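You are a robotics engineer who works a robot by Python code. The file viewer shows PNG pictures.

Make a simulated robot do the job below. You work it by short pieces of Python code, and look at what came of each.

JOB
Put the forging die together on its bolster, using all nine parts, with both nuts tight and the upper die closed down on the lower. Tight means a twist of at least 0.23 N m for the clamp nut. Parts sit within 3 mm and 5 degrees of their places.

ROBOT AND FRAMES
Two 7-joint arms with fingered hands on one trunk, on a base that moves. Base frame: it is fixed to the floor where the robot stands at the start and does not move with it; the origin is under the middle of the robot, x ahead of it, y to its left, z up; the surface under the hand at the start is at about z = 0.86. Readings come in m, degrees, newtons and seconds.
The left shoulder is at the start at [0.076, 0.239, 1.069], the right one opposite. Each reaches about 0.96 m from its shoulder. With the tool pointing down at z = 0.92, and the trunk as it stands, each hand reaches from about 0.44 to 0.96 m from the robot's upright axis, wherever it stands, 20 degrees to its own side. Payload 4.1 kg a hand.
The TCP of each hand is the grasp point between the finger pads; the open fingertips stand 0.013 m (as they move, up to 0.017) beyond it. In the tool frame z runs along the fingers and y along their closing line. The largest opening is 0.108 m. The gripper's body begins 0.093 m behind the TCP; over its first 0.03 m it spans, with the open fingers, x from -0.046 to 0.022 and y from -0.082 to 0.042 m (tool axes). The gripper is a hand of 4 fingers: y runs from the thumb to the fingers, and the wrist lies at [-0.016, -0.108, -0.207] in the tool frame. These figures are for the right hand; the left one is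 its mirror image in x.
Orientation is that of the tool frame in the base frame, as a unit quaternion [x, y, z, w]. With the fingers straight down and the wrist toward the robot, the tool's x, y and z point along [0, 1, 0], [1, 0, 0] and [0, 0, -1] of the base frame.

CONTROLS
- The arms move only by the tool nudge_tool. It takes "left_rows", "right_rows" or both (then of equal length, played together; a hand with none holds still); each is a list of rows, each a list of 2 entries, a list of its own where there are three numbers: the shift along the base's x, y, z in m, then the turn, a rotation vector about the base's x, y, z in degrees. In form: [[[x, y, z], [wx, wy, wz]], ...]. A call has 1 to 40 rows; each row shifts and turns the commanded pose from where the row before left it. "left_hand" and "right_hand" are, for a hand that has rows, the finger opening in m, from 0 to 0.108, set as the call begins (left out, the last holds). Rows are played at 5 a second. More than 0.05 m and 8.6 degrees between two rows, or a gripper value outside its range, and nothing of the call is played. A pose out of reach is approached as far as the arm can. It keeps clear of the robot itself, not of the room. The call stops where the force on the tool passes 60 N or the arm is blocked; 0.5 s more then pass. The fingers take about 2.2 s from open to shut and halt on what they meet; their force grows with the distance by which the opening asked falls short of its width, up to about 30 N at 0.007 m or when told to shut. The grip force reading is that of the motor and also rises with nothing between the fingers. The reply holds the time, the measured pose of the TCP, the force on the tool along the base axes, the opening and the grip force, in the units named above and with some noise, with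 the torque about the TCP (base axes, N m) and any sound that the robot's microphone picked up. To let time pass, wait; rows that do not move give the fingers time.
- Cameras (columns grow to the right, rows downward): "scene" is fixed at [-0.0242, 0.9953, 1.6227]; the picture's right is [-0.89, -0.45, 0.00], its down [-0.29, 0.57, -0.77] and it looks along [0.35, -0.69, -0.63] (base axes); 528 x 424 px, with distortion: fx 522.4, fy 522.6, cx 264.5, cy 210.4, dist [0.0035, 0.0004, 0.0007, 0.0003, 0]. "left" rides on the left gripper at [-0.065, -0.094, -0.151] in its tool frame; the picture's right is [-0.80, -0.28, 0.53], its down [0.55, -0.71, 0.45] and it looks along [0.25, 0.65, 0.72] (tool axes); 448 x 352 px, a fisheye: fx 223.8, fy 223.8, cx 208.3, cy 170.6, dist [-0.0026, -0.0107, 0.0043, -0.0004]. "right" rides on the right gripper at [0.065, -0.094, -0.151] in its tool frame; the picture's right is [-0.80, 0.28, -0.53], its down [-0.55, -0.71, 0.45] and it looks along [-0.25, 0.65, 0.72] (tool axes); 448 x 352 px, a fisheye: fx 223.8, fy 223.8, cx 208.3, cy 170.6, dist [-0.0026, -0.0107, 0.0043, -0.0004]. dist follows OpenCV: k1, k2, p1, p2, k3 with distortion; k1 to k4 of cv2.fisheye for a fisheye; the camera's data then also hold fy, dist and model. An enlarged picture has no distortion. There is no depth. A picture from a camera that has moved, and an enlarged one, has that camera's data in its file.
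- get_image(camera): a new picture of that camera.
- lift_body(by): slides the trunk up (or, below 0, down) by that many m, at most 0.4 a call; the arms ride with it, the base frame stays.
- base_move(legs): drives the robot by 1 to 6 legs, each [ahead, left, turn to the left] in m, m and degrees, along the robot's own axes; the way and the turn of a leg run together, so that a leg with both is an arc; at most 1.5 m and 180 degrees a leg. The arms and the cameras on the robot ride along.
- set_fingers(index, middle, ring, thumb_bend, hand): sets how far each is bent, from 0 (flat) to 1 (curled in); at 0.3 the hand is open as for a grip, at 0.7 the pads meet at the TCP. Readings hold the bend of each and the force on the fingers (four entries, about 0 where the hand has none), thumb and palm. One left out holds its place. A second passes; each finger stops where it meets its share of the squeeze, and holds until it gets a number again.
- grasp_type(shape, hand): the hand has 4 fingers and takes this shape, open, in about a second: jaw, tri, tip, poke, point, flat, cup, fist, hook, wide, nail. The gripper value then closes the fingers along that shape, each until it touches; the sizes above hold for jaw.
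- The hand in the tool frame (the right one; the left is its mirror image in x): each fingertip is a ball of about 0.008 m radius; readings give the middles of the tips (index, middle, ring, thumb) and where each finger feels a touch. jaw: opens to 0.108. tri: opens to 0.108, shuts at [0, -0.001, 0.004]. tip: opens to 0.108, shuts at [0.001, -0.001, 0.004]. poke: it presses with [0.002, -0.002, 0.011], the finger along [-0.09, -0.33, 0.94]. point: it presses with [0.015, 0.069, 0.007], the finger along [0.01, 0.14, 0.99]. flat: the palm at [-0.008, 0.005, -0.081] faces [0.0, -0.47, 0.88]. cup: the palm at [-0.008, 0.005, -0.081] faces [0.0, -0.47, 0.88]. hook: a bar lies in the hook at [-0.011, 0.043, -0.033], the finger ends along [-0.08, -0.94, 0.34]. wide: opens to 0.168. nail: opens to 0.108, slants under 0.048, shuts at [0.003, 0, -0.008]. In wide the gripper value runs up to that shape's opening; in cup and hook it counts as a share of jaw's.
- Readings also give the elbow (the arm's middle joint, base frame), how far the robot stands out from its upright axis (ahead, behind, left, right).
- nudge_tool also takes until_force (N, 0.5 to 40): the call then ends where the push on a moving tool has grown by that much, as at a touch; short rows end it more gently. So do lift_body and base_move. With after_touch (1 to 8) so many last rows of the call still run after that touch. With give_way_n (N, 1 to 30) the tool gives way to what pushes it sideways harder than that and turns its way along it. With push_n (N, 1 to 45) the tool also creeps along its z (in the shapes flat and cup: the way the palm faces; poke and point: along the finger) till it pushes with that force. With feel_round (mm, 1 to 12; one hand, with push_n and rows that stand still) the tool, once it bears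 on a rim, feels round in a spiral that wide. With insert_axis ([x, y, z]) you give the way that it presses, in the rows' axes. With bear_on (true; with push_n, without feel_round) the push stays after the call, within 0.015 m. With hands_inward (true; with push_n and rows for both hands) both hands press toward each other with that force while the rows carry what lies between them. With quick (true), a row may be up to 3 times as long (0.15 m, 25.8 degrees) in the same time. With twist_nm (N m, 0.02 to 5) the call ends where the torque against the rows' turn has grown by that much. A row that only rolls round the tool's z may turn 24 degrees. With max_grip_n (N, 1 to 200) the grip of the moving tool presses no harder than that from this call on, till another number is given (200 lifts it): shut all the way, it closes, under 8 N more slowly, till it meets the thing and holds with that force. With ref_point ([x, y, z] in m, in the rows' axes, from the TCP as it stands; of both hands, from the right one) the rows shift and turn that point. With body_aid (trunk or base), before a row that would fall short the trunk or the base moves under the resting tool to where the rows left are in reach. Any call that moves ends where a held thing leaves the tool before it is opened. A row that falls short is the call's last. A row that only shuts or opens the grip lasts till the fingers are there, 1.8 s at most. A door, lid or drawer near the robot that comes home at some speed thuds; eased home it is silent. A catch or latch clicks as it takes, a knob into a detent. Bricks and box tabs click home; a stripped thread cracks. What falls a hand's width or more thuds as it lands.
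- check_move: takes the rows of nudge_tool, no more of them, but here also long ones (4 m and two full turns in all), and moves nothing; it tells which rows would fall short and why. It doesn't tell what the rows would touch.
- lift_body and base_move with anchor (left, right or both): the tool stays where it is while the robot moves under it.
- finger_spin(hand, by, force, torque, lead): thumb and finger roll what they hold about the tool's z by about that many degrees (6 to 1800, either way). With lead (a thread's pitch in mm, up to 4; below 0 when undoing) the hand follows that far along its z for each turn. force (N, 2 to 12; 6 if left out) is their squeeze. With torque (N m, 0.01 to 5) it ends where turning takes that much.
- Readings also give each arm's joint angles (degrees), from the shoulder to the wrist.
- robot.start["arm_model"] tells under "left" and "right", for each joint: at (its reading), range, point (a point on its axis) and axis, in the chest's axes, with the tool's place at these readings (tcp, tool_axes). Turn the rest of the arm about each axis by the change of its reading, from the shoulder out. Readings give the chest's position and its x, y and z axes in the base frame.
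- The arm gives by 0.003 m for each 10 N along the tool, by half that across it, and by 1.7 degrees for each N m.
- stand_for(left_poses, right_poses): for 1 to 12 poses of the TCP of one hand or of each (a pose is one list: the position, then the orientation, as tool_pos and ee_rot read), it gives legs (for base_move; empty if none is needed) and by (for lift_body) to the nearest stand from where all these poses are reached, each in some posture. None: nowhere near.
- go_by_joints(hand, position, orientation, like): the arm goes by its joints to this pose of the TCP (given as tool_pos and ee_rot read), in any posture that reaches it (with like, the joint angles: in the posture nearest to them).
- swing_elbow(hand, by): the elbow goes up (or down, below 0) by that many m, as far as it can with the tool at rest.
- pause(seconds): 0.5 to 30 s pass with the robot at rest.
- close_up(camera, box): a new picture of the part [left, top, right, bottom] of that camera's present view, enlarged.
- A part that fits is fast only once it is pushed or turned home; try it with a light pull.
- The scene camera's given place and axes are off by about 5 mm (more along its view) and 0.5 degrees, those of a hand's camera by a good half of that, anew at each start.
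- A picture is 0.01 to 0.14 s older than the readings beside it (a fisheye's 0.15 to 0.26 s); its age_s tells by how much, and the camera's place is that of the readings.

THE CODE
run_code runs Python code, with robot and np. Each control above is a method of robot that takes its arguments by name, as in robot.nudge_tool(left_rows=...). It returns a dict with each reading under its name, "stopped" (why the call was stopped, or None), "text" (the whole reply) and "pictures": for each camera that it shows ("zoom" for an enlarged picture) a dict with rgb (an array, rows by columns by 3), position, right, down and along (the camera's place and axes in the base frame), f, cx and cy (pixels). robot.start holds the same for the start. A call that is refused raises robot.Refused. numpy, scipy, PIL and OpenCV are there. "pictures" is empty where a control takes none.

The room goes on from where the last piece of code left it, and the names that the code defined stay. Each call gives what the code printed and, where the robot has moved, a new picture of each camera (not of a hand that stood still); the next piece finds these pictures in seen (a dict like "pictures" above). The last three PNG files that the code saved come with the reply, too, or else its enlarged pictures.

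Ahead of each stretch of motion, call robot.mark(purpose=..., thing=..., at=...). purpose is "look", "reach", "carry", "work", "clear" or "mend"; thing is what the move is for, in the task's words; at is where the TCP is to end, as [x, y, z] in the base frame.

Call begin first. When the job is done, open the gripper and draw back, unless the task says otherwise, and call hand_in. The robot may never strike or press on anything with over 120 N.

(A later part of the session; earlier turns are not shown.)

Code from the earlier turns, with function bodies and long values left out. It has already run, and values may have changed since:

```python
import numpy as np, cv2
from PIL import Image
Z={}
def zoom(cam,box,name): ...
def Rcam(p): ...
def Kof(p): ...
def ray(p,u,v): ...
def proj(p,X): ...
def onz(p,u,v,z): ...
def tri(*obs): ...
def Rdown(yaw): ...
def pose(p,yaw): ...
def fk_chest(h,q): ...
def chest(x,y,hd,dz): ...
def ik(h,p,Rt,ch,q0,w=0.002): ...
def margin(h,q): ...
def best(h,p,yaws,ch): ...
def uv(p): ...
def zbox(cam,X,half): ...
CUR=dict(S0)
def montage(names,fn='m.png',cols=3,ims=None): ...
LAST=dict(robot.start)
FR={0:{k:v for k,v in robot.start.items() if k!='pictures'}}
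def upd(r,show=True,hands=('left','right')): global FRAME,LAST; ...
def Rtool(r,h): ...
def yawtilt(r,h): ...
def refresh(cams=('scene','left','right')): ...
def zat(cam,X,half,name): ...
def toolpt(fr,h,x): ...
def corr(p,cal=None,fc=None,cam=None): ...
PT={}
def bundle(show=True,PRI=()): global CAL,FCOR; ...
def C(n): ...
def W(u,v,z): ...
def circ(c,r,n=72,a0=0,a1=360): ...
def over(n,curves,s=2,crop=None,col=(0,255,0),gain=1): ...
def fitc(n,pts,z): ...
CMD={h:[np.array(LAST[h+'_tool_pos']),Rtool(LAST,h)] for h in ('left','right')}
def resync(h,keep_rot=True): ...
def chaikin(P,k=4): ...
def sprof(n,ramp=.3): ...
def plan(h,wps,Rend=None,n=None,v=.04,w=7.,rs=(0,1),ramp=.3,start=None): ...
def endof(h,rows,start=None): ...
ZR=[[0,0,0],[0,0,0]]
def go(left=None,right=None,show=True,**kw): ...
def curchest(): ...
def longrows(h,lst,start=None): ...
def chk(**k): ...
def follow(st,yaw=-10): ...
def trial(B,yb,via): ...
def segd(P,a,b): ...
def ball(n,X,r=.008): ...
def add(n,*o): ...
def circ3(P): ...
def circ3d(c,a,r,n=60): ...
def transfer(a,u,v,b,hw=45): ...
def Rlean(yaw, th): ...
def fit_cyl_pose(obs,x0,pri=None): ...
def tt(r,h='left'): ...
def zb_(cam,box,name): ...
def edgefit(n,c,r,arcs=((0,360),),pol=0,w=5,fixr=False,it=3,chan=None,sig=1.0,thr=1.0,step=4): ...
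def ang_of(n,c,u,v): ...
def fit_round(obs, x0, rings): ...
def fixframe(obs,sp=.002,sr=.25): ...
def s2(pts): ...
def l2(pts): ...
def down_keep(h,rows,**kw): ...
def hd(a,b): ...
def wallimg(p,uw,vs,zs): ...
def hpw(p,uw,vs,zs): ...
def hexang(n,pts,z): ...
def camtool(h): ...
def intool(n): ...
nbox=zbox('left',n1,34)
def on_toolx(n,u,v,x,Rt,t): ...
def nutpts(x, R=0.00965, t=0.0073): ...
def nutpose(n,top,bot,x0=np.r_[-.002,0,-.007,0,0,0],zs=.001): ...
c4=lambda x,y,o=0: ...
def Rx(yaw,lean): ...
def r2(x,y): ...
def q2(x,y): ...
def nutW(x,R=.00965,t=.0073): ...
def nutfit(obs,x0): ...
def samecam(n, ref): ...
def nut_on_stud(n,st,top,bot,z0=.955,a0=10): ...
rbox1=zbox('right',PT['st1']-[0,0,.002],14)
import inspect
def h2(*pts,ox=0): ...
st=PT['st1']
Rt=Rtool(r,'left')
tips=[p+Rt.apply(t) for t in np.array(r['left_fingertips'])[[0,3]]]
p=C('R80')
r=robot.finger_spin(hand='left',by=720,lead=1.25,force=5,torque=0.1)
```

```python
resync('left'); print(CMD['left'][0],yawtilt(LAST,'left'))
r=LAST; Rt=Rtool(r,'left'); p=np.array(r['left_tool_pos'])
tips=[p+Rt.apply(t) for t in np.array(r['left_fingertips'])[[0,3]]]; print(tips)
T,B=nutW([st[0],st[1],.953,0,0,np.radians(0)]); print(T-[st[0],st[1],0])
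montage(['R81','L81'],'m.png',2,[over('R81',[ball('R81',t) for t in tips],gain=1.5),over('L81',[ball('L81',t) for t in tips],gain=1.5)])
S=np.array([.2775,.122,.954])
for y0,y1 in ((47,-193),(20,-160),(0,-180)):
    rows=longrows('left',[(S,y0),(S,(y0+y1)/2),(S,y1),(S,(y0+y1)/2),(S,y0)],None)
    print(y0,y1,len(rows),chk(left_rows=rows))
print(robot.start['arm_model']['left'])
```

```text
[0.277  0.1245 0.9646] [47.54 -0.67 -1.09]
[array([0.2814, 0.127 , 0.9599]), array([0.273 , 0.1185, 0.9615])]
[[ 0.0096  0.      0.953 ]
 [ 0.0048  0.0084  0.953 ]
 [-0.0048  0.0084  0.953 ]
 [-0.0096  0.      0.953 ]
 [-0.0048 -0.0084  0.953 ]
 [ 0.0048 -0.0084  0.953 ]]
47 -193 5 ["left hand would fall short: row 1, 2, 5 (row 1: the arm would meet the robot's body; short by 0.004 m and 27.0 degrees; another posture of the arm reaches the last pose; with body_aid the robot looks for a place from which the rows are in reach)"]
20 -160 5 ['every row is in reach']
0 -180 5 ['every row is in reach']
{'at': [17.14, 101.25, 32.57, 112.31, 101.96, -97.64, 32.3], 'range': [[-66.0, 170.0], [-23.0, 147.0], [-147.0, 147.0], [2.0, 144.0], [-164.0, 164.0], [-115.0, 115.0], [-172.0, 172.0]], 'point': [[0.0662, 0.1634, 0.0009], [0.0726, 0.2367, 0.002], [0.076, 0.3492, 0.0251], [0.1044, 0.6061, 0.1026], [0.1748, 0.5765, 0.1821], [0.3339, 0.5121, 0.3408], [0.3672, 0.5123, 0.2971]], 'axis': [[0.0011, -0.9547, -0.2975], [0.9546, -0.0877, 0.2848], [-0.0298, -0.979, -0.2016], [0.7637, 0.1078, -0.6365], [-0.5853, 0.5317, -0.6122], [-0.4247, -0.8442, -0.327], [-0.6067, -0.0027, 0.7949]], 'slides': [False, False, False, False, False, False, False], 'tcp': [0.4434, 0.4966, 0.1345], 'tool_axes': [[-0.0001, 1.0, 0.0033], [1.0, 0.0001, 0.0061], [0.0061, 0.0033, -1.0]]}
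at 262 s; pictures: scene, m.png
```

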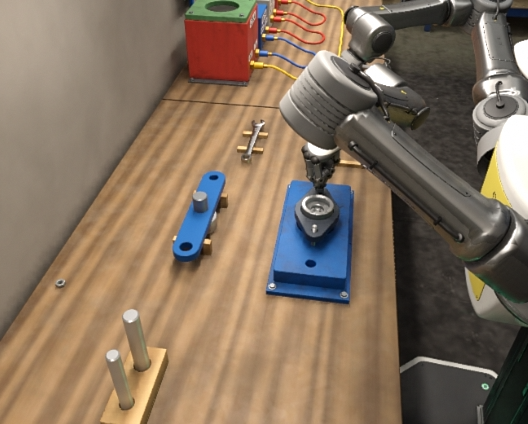

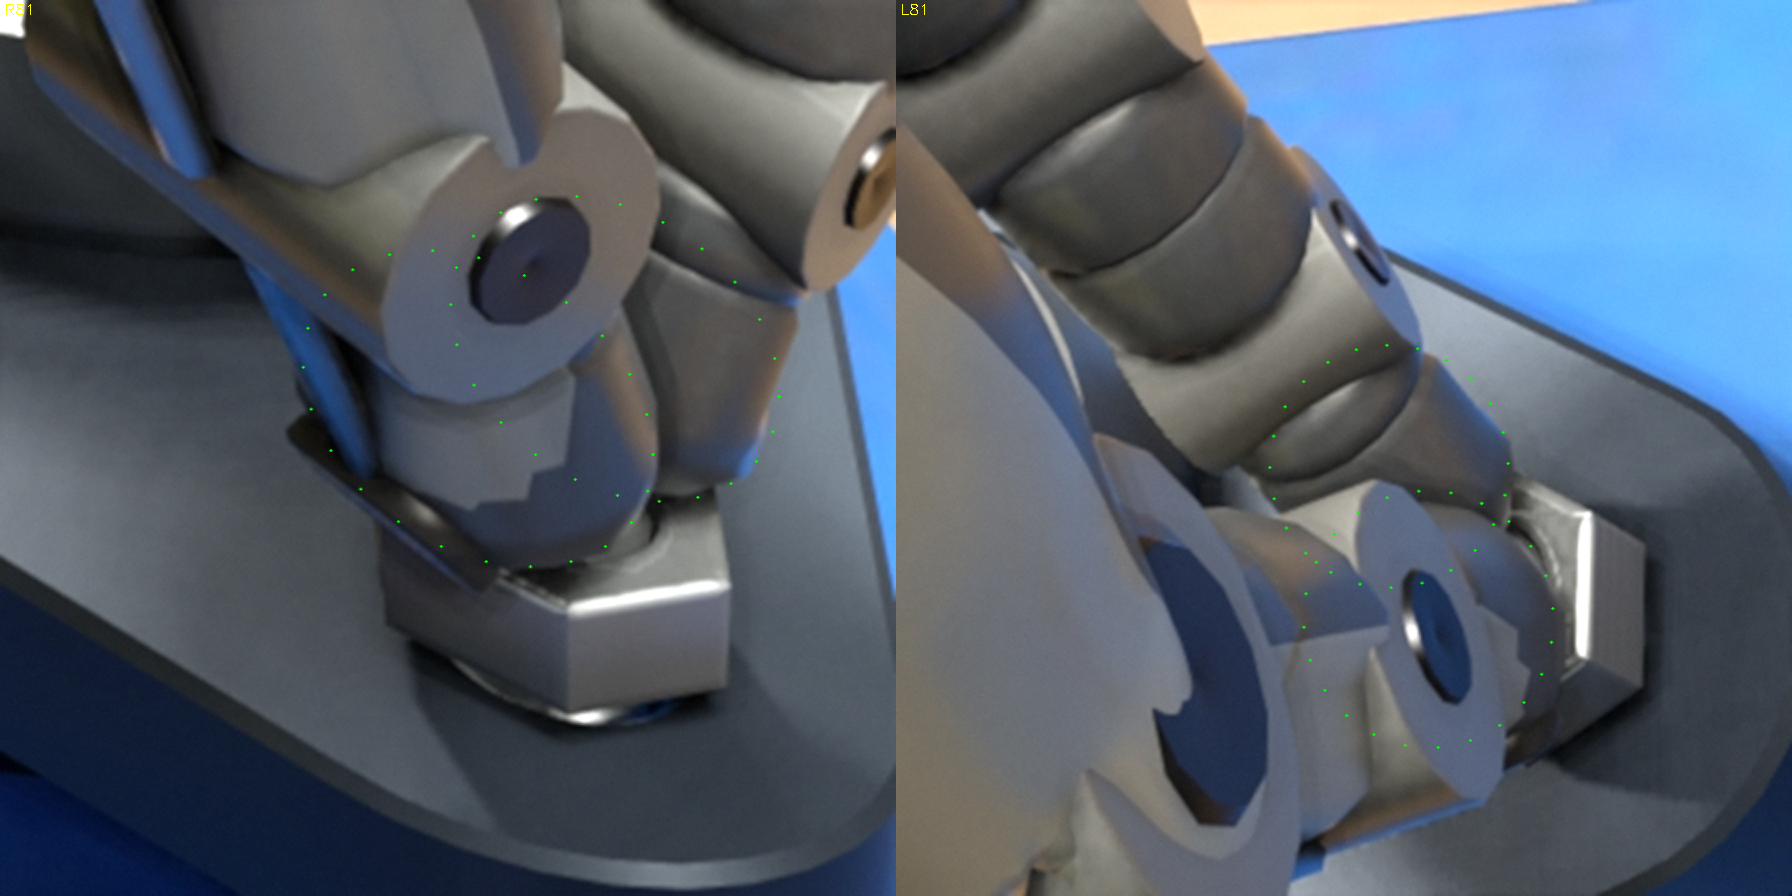

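```python
z,a,res=nut_on_stud('R81',st,h2((568,608),(731,585)),h2((568,710),(728,688),(388,623)),z0=.953,a0=20); print(z,a,res)
fl=(a+30+30)%60-30; print('flat normal',fl)
y0=fl if fl<10 else fl-60
S=np.array([.2775,.122,.954])
rows=[ZR]*2+plan('left',[S+[0,0,.009]],Rdown(y0),w=8)+[ZR]
c=chk(left_rows=rows); print(y0,len(rows),c)
if c==['every row is in reach']:
    robot.mark(purpose='mend',thing='first clamp nut',at=S.tolist())
    r=go(rows,left_hand=0.028); tt(r)
    refresh()
    zb_('right',rbox1,'R82'); samecam('R82','R74nut'); zb_('left',nbox,'L82')
    montage(['R82','L82'],'m.png',2)
```

```text
0.9529691790835915 22.40897080958318 [ 0.4  3.3 -0.8  2.   0.5 -0.2 -1.1 -3.3  0.5 -2.   0.3 -0.2]
flat normal -7.591029190416819
-7.591029190416819 5 ['every row is in reach']
t 264.5 stopped: None frame 82
   ["left joints allow a turn about the tool's z of: [330.0, -20.0]"]
  left [0.2767 0.1224 0.9637] yaw/tilt [60.2  -0.58 -1.27] F [-0.9, 0.2, -0.9] M [0.03, -0.03, -0.01] open 0.0283 grip 0.1 ff [0.1, 0.1, 0.1, 0.0, 0.0, 0.1]
   cmd [0.2775 0.122  0.963 ] meas-cmd mm [-0.8  0.4  0.7] rot [-0.78  1.26 67.79] elbow [0.1708, 0.3563, 1.3118] q [126.7, 18.6, -88.7, 116.2, 106.2, -94.4, 163.5]
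   tips [[0.0001, 0.022, 0.0039], [0.0094, -0.0038, -0.0511], [0.0269, -0.0086, -0.0603], [0.001, -0.0226, 0.0029]] touch None meanF None
at 264 s; pictures: scene, left, m.png
```

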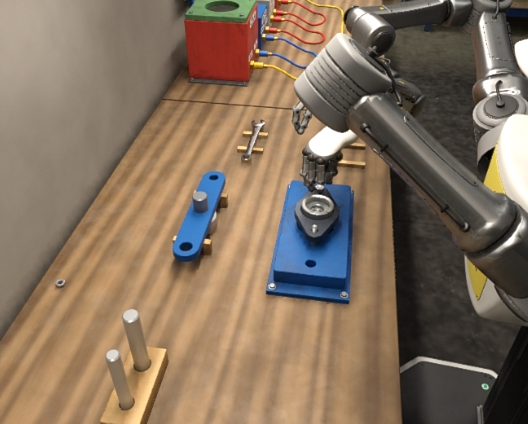

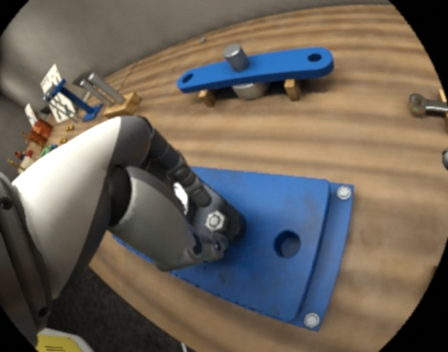

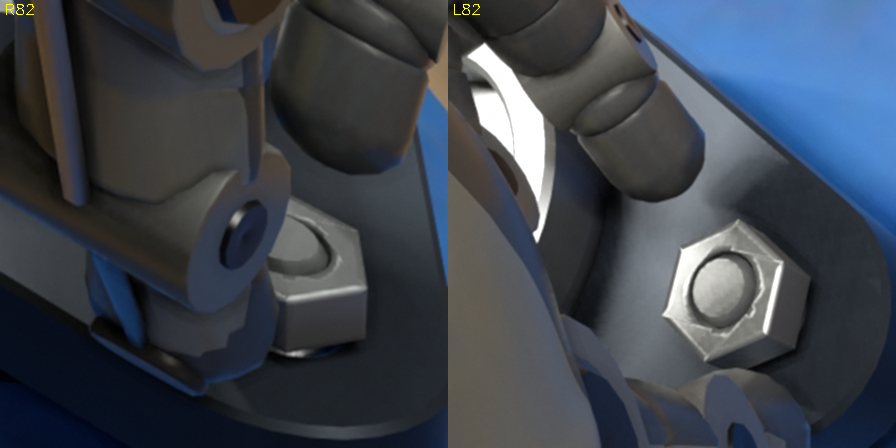

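```python
def resync_full(h): CMD[h]=[np.array(LAST[h+'_tool_pos']),Rtool(LAST,h)]
resync_full('left')
def spinrows(deg,w=10,dz=0,ramp=.25):
    n=1
    while np.diff(sprof(n,ramp)).max()*abs(deg)>w: n+=1
    d=np.diff(sprof(n,ramp)); return [[[0.,0.,float(dz*x)],[0.,0.,float(deg*x)]] for x in d]
S=np.array([.2772,.122,.954])
r1=plan('left',[S],Rdown(52.4),n=4)
for deg in (240,180):
    r2=spinrows(-deg,w=8.5 if deg==180 else 10)
    print(len(r2),chk(left_rows=(r1+[[[0,0,0],[0,0,-deg/4]]]*4+[[[0,0,0],[0,0,deg/4]]]*4)))
print(chk(left_rows=r1+spinrows(-240,w=14)))
```

```text
30 ['every row is in reach']
26 ['every row is in reach']
['every row is in reach']
at 264 s; pictures: scene
```

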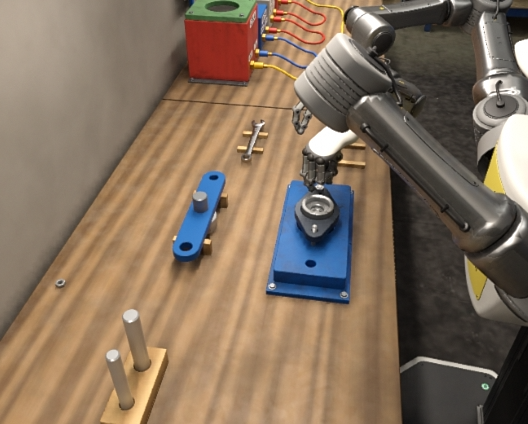

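```python
robot.mark(purpose='reach',thing='first clamp nut',at=S.tolist())
r=go(plan('left',[S],Rdown(52.4),n=5)+[ZR]*2,until_force=4); tt(r)
refresh()
zb_('right',rbox1,'R83'); samecam('R83','R74nut'); zb_('left',nbox,'L83')
def tipsW(r,h='left'):
    Rt=Rtool(r,h); p=np.array(r[h+'_tool_pos']); return [p+Rt.apply(t) for t in np.array(r[h+'_fingertips'])[[0,3]]]
print(tipsW(r))
montage(['R83','L83'],'m.png',2,[over(n,[ball(n,t) for t in tipsW(r)],gain=1.5) for n in ('R83','L83')])
```

```text
t 266.5 stopped: stopped in row 7 (left hand): the force on the tool changed by as much as was asked; the commanded pose now lies on the row's line, as far along as the tool got frame 83
   ["left joints allow a turn about the tool's z of: [120.0, -30.0]", "stopped in row 7 (left hand): the force on the tool changed by as much as was asked; the commanded pose now lies on the row's line, as far along as the tool got"]
  left [0.277  0.1206 0.9568] yaw/tilt [52.19  0.33 -0.11] F [-0.5, -0.3, 0.3] M [0.0, -0.01, -0.01] open 0.0282 grip 0.1 ff [0.6, 0.1, 0.0, 0.1, 0.0, 0.1]
   cmd [0.2772 0.122  0.954 ] meas-cmd mm [-0.2 -1.4  2.8] rot [-0.11 -0.33 -0.21] elbow [0.1748, 0.3588, 1.3115] q [126.1, 18.7, -89.5, 119.4, 100.4, -93.1, 159.8]
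   tips [[0.0001, 0.022, 0.0039], [0.0094, -0.0038, -0.0511], [0.0269, -0.0086, -0.0603], [0.001, -0.0226, 0.0029]] touch [[-0.003, 0.0241, 0.0145], None, None, None] meanF [-0.85, 0.61, 3.54]
[array([0.2904, 0.138 , 0.9529]), array([0.2624, 0.1034, 0.9539])]
at 266 s; pictures: scene, left, m.png
```

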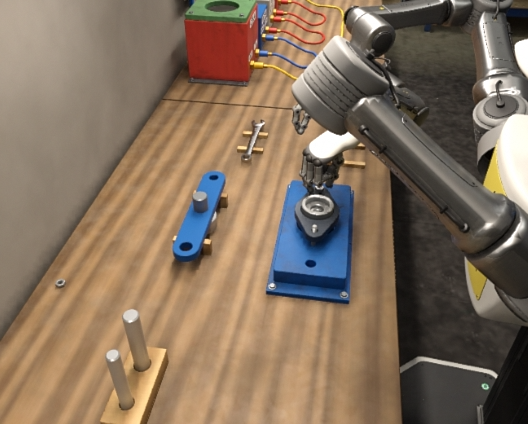

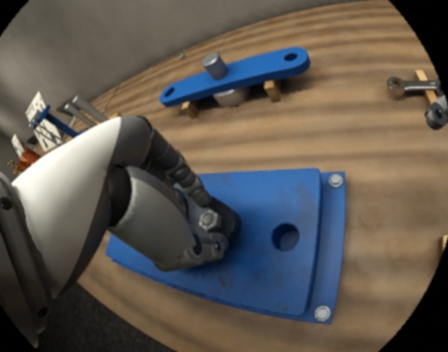

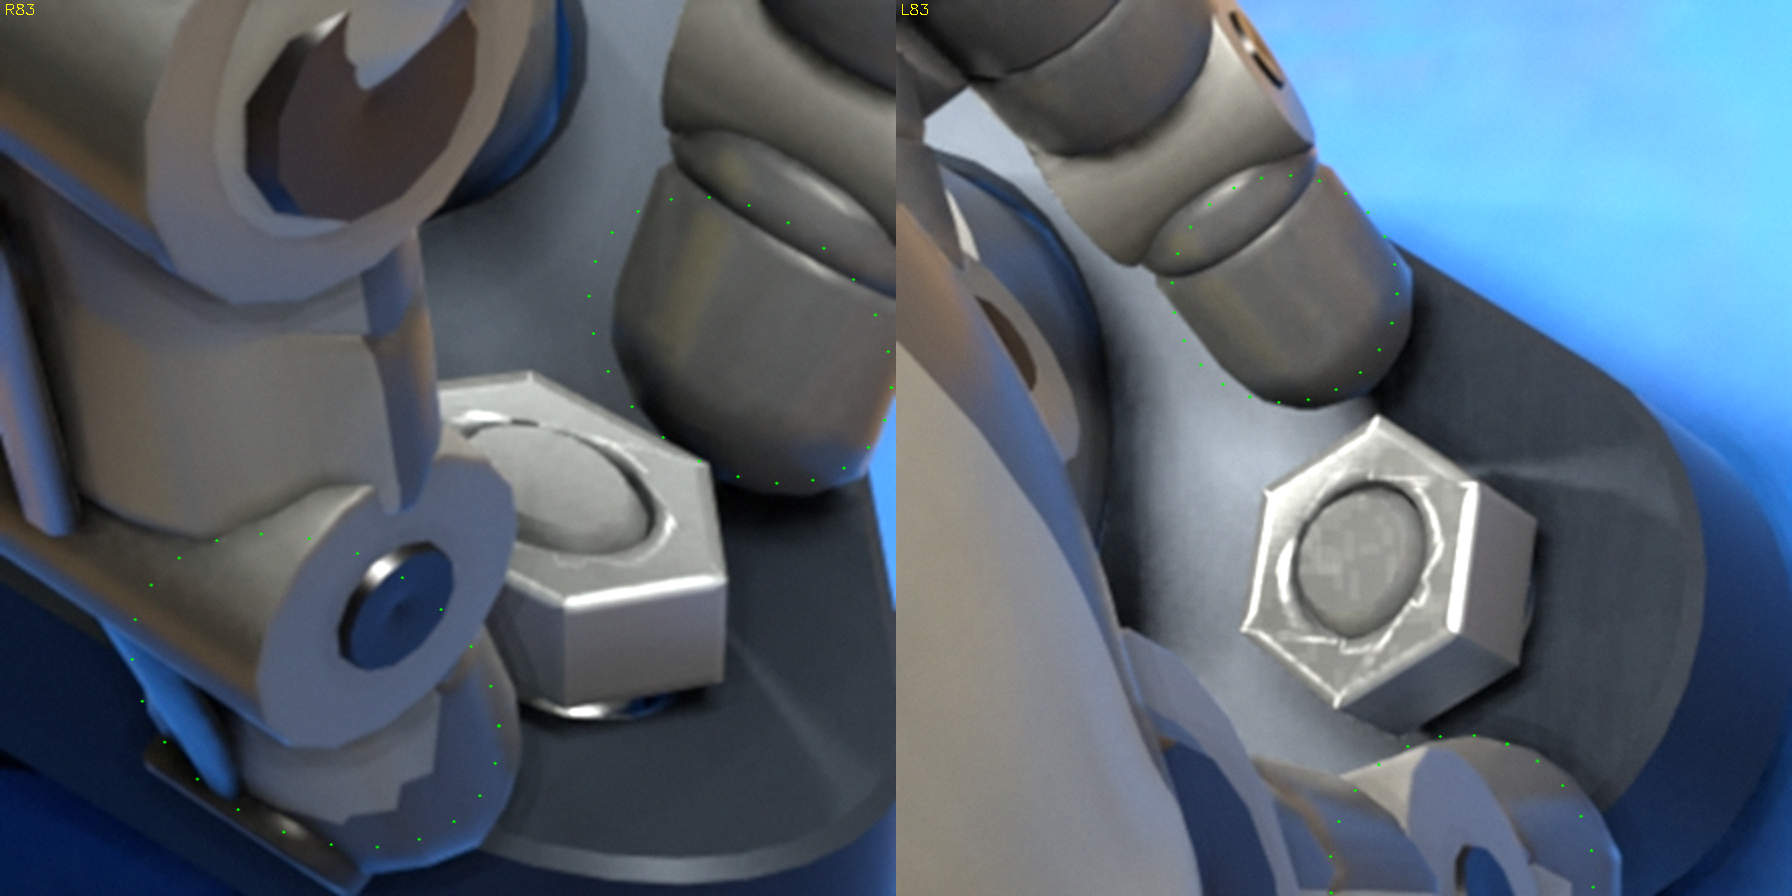

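```python
CMD['left'][0][:2]=S[:2]
robot.mark(purpose='work',thing='first clamp nut',at=CMD['left'][0].tolist())
p0=CMD['left'][0].copy()
r=go(plan('left',[p0],Rx(52.4,2),n=2)+[ZR]*2,left_hand=0.0,max_grip_n=8); tt(r)
if 0.013<r['left_opening']<0.021:
    rows=spinrows(-240,w=12); print(len(rows))
    r=go(rows+[ZR],twist_nm=0.15); tt(r)
refresh()
zb_('right',rbox1,'R85'); samecam('R85','R74nut'); zb_('left',nbox,'L85')
print(tipsW(r))
montage(['R85','L85'],'m.png',2,[over(n,[ball(n,t) for t in tipsW(r)],gain=1.5) for n in ('R85','L85')])
```

```text
t 267.7 stopped: None frame 84
   ["left joints allow a turn about the tool's z of: [320.0, -20.0]"]
  left [0.2771 0.1207 0.9558] yaw/tilt [52.45  1.31  1.37] F [0.7, 1.3, 1.0] M [0.0, -0.02, 0.05] open 0.0127 grip 7.3 ff [7.1, 0.0, 0.0, 0.0, 5.7, 0.1]
   cmd [0.2772 0.122  0.9568] meas-cmd mm [-0.1 -1.3 -1. ] rot [-0.22 -0.09  0.04] elbow [0.1719, 0.35, 1.3125] q [126.8, 17.7, -90.1, 119.3, 100.2, -94.0, 160.5]
   tips [[-0.0002, 0.0143, 0.0048], [0.0091, -0.0039, -0.053], [0.0272, -0.0074, -0.062], [-0.0002, -0.0149, 0.0028]] touch [[-0.0013, 0.008, 0.0035], None, None, [0.0006, -0.0084, 0.0044]] meanF [0.89, 0.5, 0.3]
[array([0.2861, 0.132 , 0.9515]), array([0.2682, 0.1088, 0.9525])]
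at 268 s; pictures: scene, left, m.png
```

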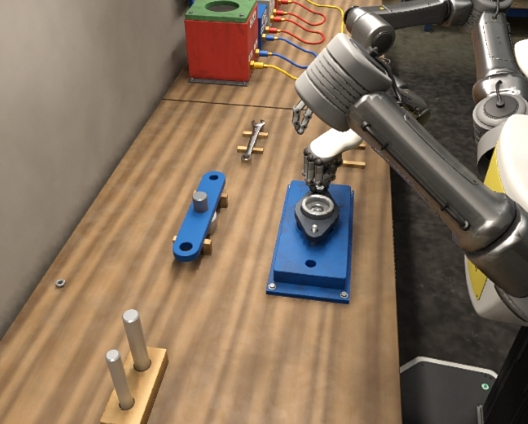

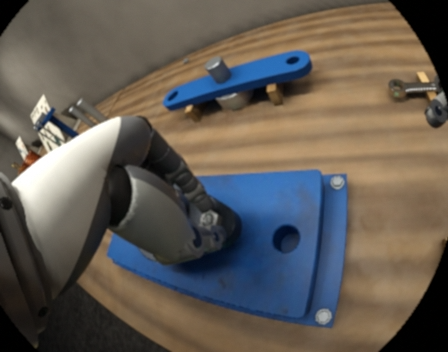

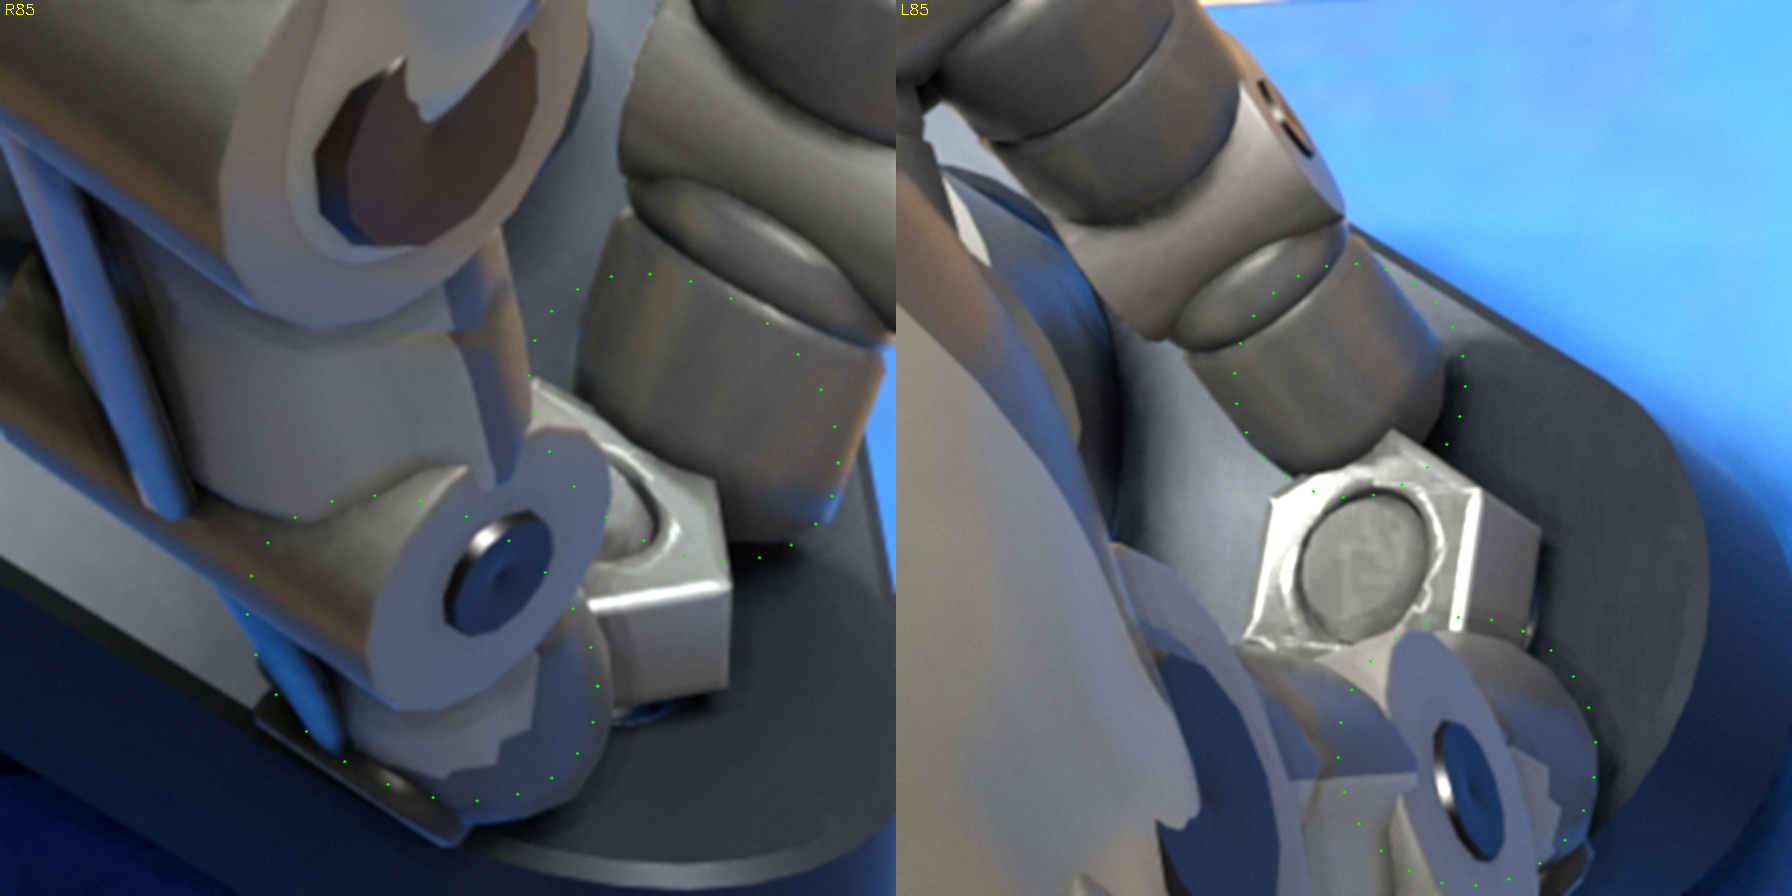

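```python
rows=spinrows(-240,w=12); print(len(rows))
r=go(rows+[ZR],twist_nm=0.15); tt(r)
refresh()
zb_('right',rbox1,'R85'); samecam('R85','R74nut'); zb_('left',nbox,'L85')
print(tipsW(r))
montage(['R85','L85'],'m.png',2,[over(n,[ball(n,t) for t in tipsW(r)],gain=1.5) for n in ('R85','L85')])
```

```text
25
t 273.4 stopped: None frame 85
   ["left joints allow a turn about the tool's z of: [80.0, -120.0]"]
  left [0.2777 0.1217 0.9548] yaw/tilt [172.3   -2.     0.38] F [-4.3, 2.6, 3.4] M [0.03, 0.07, 0.0] open 0.0125 grip 7.8 ff [12.4, 0.1, 0.1, 0.0, 5.6, 0.1]
   cmd [0.2772 0.122  0.9568] meas-cmd mm [ 0.5 -0.3 -2. ] rot [ 0.11  0.02 -0.11] elbow [0.2363, 0.397, 1.1548] q [100.1, 15.0, -65.9, 84.5, 136.6, -108.1, -101.4]
   tips [[0.0, 0.0136, 0.0048], [0.0088, -0.0025, -0.0642], [0.027, -0.0042, -0.0709], [-0.0005, -0.014, 0.0022]] touch [[-0.0019, 0.0111, 0.0065], None, None, [0.0, -0.0079, 0.0028]] meanF None
[array([0.2641, 0.1236, 0.9505]), array([0.2916, 0.1203, 0.9521])]
at 273 s; pictures: scene, left, m.png
```

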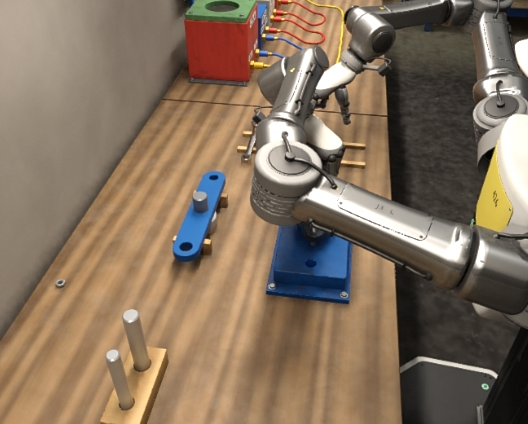

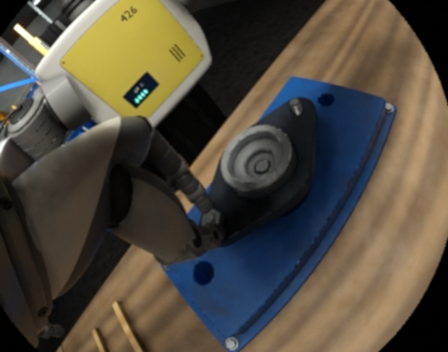

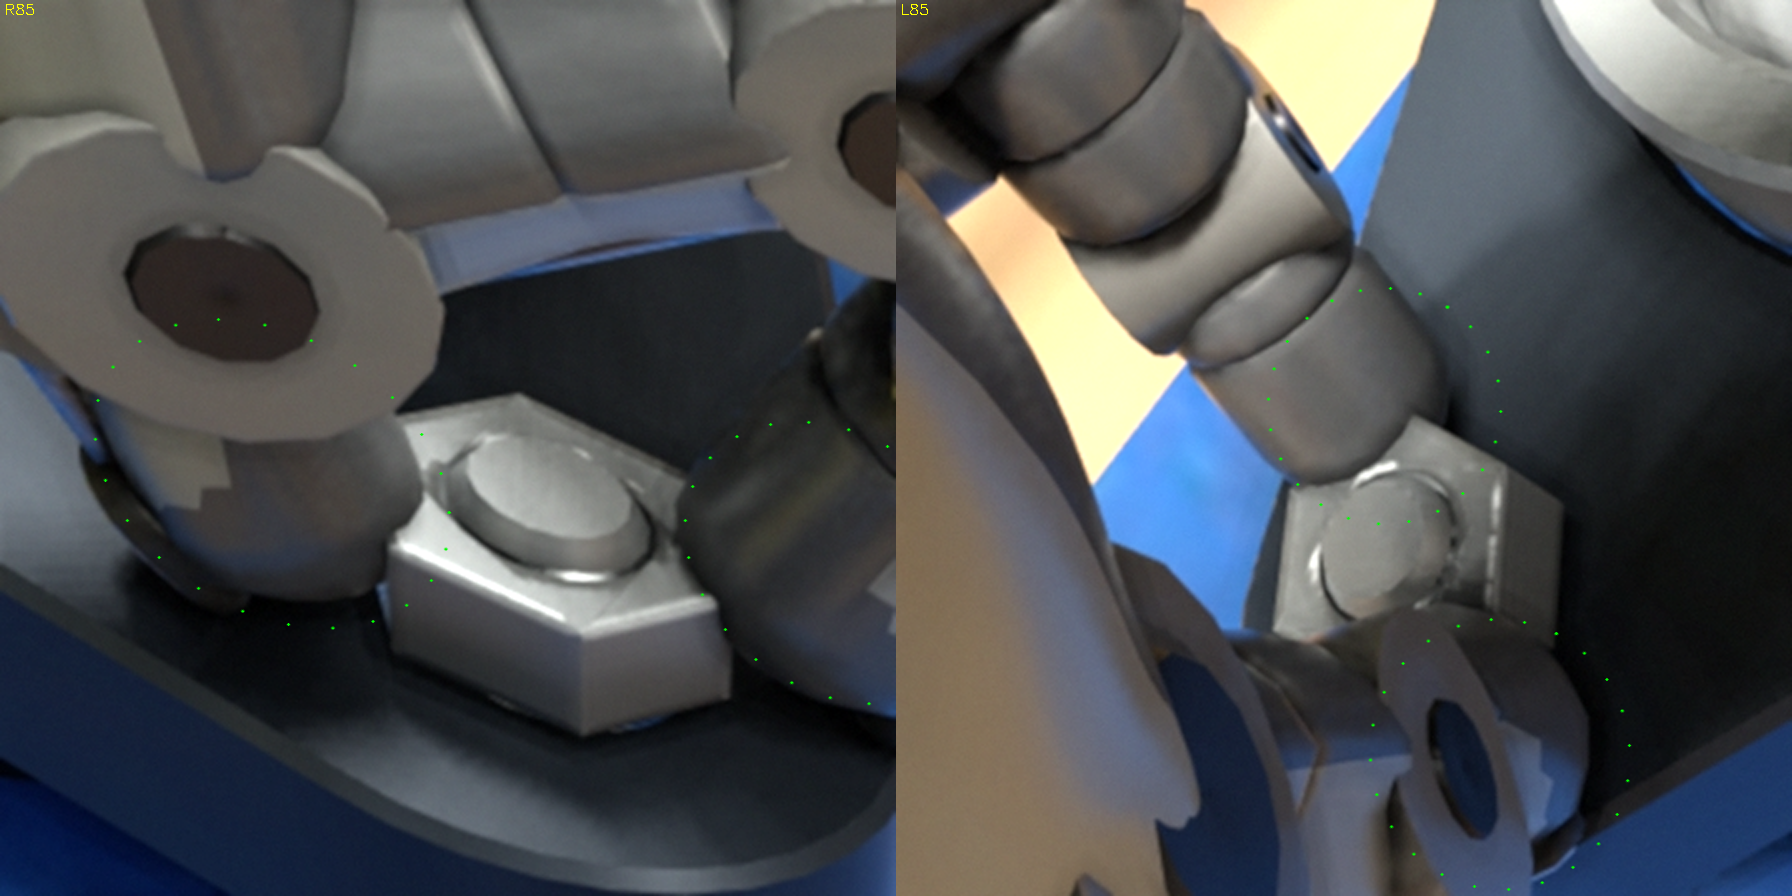

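```python
print(nut_on_stud('R85',st,h2((520,394),(582,637),(718,608),(392,545)),h2((582,737),(731,697),(392,655)),z0=.952,a0=25))
def backrows(deg,lift=.009,w=20,dz=0):
    rows=spinrows(deg,w=w); n=len(rows); s=np.linspace(0,1,n+1)
    zz=lift*np.clip(np.minimum(s,1-s)/.25,0,1); zz=lift*np.sin(zz/lift*np.pi/2)+dz*s
    for r_,d in zip(rows,np.diff(zz)): r_[0][2]=float(d)
    return rows
rows=[ZR]+backrows(240)
c=chk(left_rows=rows); print(len(rows),c)
try:
    r=go(rows+[ZR],left_hand=0.027); tt(r)
except robot.Refused as e: print('refused',e)
```

```text
(np.float64(0.9512461436233194), np.float64(26.804759285650764), array([ 0.5,  4.3, -0.6,  1.2,  6.6, -1.9, -0.5,  3.8, -0.6, -2. , -1.8, -0.7,  2. , -2.4, -1.2,  0. ]))
16 ['every row is in reach']
refused row 3 steps farther than a row can; nothing moved
at 273 s; pictures: scene
```

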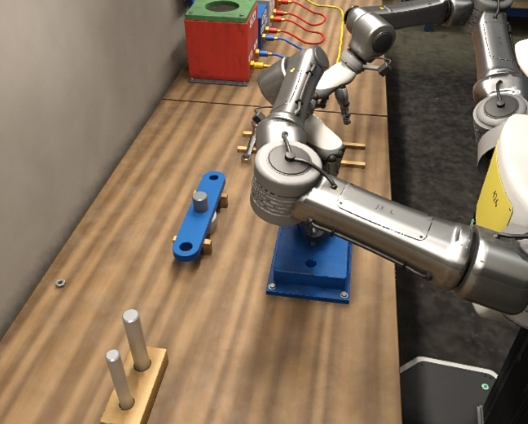

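```python
def backrows(deg,lift=.008,w=20,dz=0):
    sg=np.sign(deg); head=[3,8.4]; tail=[8.4,4,1.5]; mid=abs(deg)-sum(head)-sum(tail)
    ramp=[14] if mid>60 else []; mid2=mid-2*sum(ramp); n=max(1,int(np.ceil(mid2/w)))
    an=head+ramp+[mid2/n]*n+ramp+tail; zz=[lift*.55,lift*.45]+[0]*(len(an)-5)+[-(lift-dz)*f for f in (.35,.4,.25)]
    return [[[0.,0.,float(z)],[0.,0.,float(sg*a)]] for z,a in zip(zz,an)]
rows=[ZR]+backrows(242,dz=.0003)
c=chk(left_rows=rows); print(len(rows),c)
if c==['every row is in reach']:
    r=go(rows+[ZR],left_hand=0.027); tt(r)
    refresh(('right','left'))
    zb_('right',rbox1,'R86'); samecam('R86','R74nut'); zb_('left',nbox,'L86')
    montage(['R86','L86'],'m.png',2,[over(n,[ball(n,t) for t in tipsW(r)],gain=1.5) for n in ('R86','L86')])
```

```text
18 ['every row is in reach']
t 279.8 stopped: None frame 86
   ["left joints allow a turn about the tool's z of: [320.0, -20.0]"]
  left [0.2787 0.1192 0.9559] yaw/tilt [54.48  1.43  1.47] F [-0.4, 0.1, 0.0] M [-0.01, -0.03, 0.02] open 0.0294 grip 0.0 ff [0.0, 0.0, 0.0, 0.0, 0.1, 0.0]
   cmd [0.2772 0.122  0.9571] meas-cmd mm [ 1.5 -2.8 -1.2] rot [-0.16 -0.27  0.07] elbow [0.1763, 0.3484, 1.3061] q [126.1, 17.3, -89.3, 118.3, 101.2, -95.6, 161.8]
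   tips [[0.0, 0.0214, 0.0039], [0.009, -0.0045, -0.0501], [0.0265, -0.0072, -0.0602], [0.001, -0.0219, 0.0023]] touch None meanF None
at 280 s; pictures: scene, left, m.png
```

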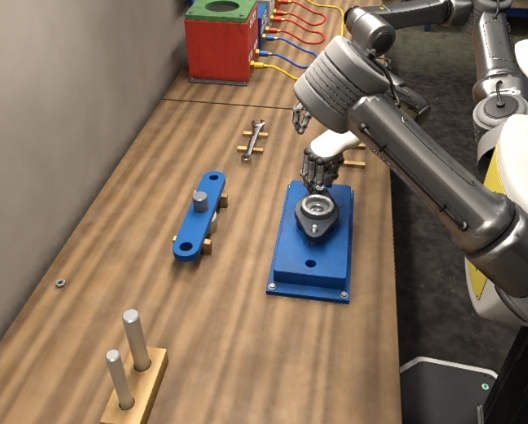

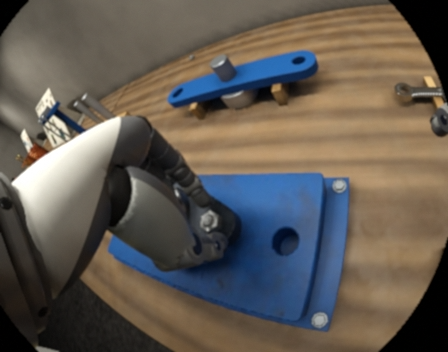

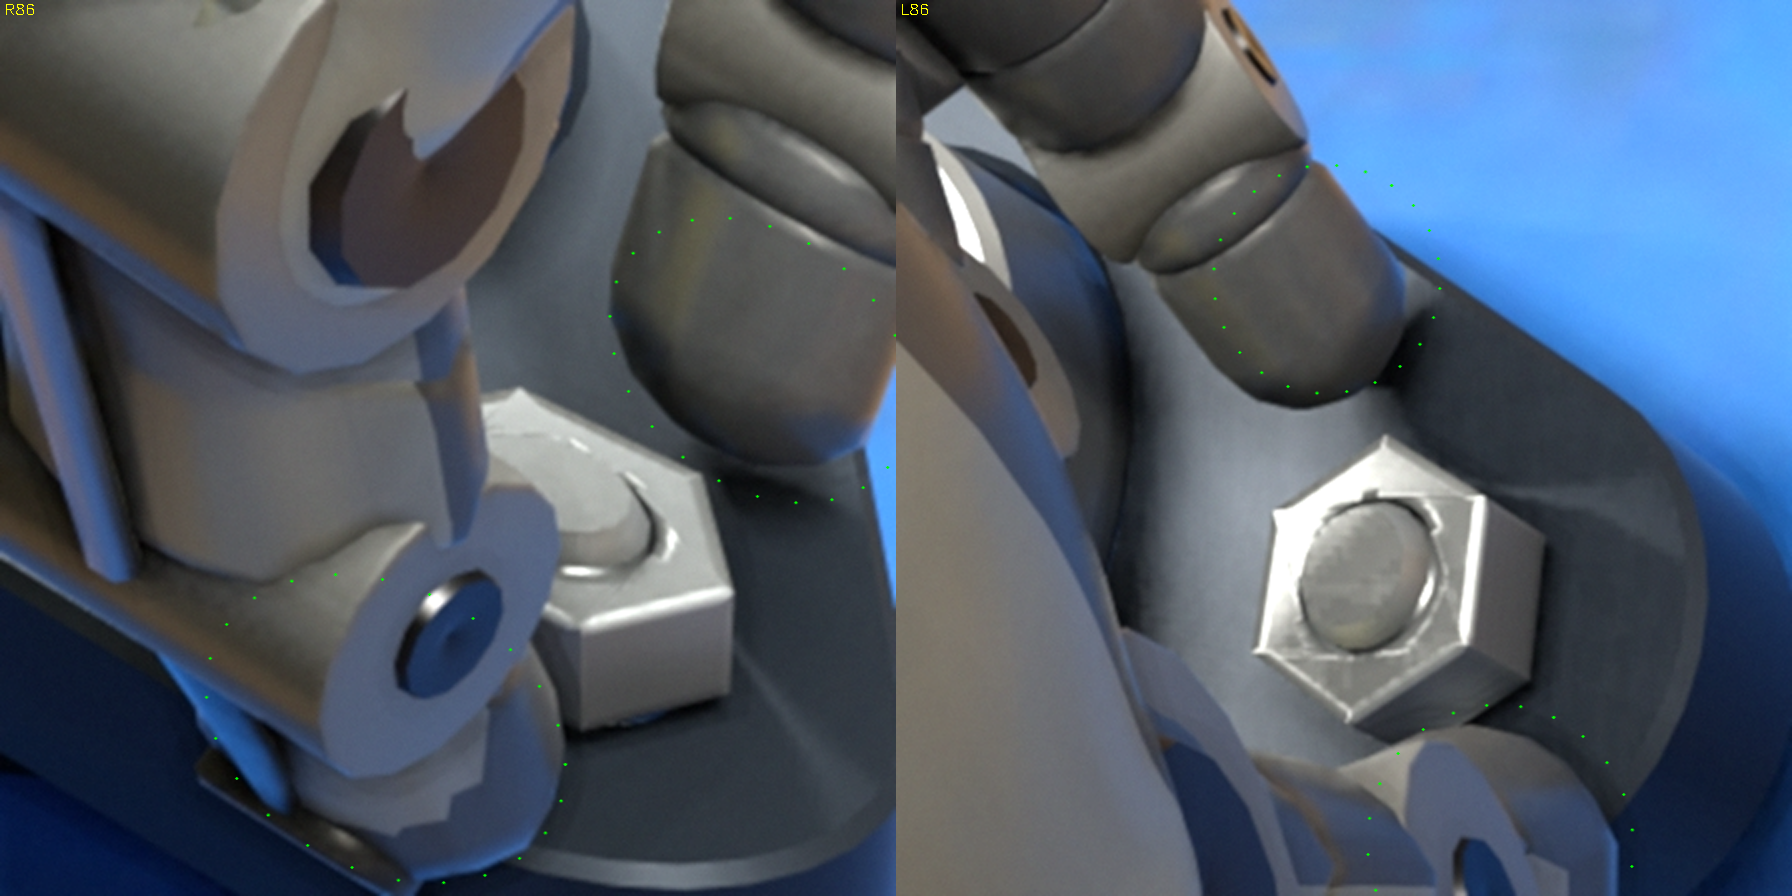

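```python
r=go([[[0,0,-.0004],[0,0,0]]]+[ZR]*2,left_hand=0.0,max_grip_n=10); tt(r)
if 0.009<r['left_opening']<0.021:
    rows=spinrows(-240,w=9); print(len(rows))
    r=go(rows+[ZR],twist_nm=0.12); tt(r)
    if r['stopped']: resync_full('left')
refresh()
zb_('right',rbox1,'R88'); samecam('R88','R74nut'); zb_('left',nbox,'L88'); zat('left',PT['st2']-[0,0,.01],16,'L88b'); zat('scene',PT['st2']-[0,0,.01],24,'S88')
print(tipsW(r))
montage(['R88','L88','L88b','S88'],'m.png',4)
```

```text
t 281.5 stopped: None frame 87
   ["left joints allow a turn about the tool's z of: [320.0, -20.0]"]
  left [0.2777 0.1199 0.9556] yaw/tilt [54.48  1.43  1.47] F [-0.5, 0.9, 0.2] M [0.04, 0.02, -0.02] open 0.016 grip 10.3 ff [8.6, 0.1, 0.1, 0.0, 8.3, 0.1]
   cmd [0.2772 0.122  0.9567] meas-cmd mm [ 0.5 -2.1 -1.1] rot [-0.16 -0.27  0.07] elbow [0.1753, 0.3491, 1.3043] q [126.0, 17.3, -89.3, 118.4, 101.2, -95.6, 161.9]
   tips [[-0.0006, 0.0134, 0.0035], [0.0093, -0.0045, -0.0568], [0.0268, -0.0082, -0.0661], [-0.001, -0.0137, 0.0019]] touch [[-0.0016, 0.0088, 0.0041], None, None, [0.0004, -0.0089, 0.0037]] meanF [-0.37, 0.52, 0.28]
33
t 288.8 stopped: None frame 88
   ["left joints allow a turn about the tool's z of: [80.0, -110.0]"]
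  left [0.2777 0.1218 0.957 ] yaw/tilt [174.49  -1.93   0.26] F [-3.0, 0.2, 5.2] M [-0.01, 0.06, -0.02] open 0.0126 grip 6.6 ff [8.3, 0.0, 0.1, 0.1, 5.7, 0.1]
   cmd [0.2772 0.122  0.9567] meas-cmd mm [ 0.5 -0.2  0.3] rot [ 0.06 -0.06  0.08] elbow [0.238, 0.4004, 1.1421] q [98.5, 14.9, -63.2, 84.6, 135.7, -108.8, -97.8]
   tips [[-0.001, 0.0138, 0.0044], [0.0086, -0.0038, -0.0584], [0.027, -0.0059, -0.0671], [-0.0002, -0.0132, 0.0037]] touch [[-0.0012, 0.0107, 0.0056], None, None, [0.0, -0.0075, 0.0057]] meanF None
[array([0.2639, 0.1241, 0.9531]), array([0.2907, 0.1207, 0.9529])]
at 289 s; pictures: scene, left
```

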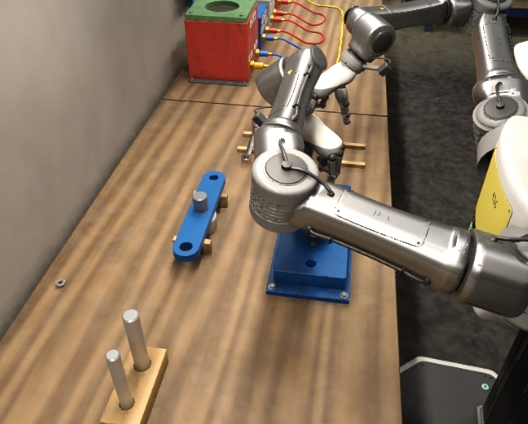

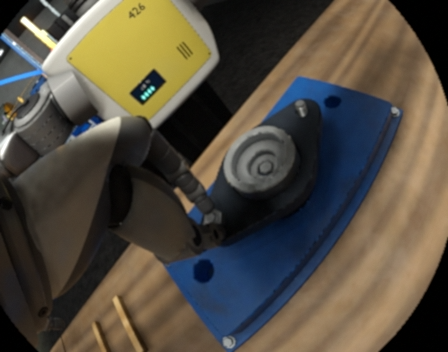

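```python
montage(['R85','R88','L85','L88'],'m.png',2,[cv2.resize(np.clip(Z[n]['rgb']*1.6,0,255).astype(np.uint8),None,fx=1.7,fy=1.7,interpolation=cv2.INTER_CUBIC) for n in ('R85','R88','L85','L88')])
montage(['L80b','L88b'],'b.png',2)
```

```text
at 289 s; pictures: m.png, b.png
```

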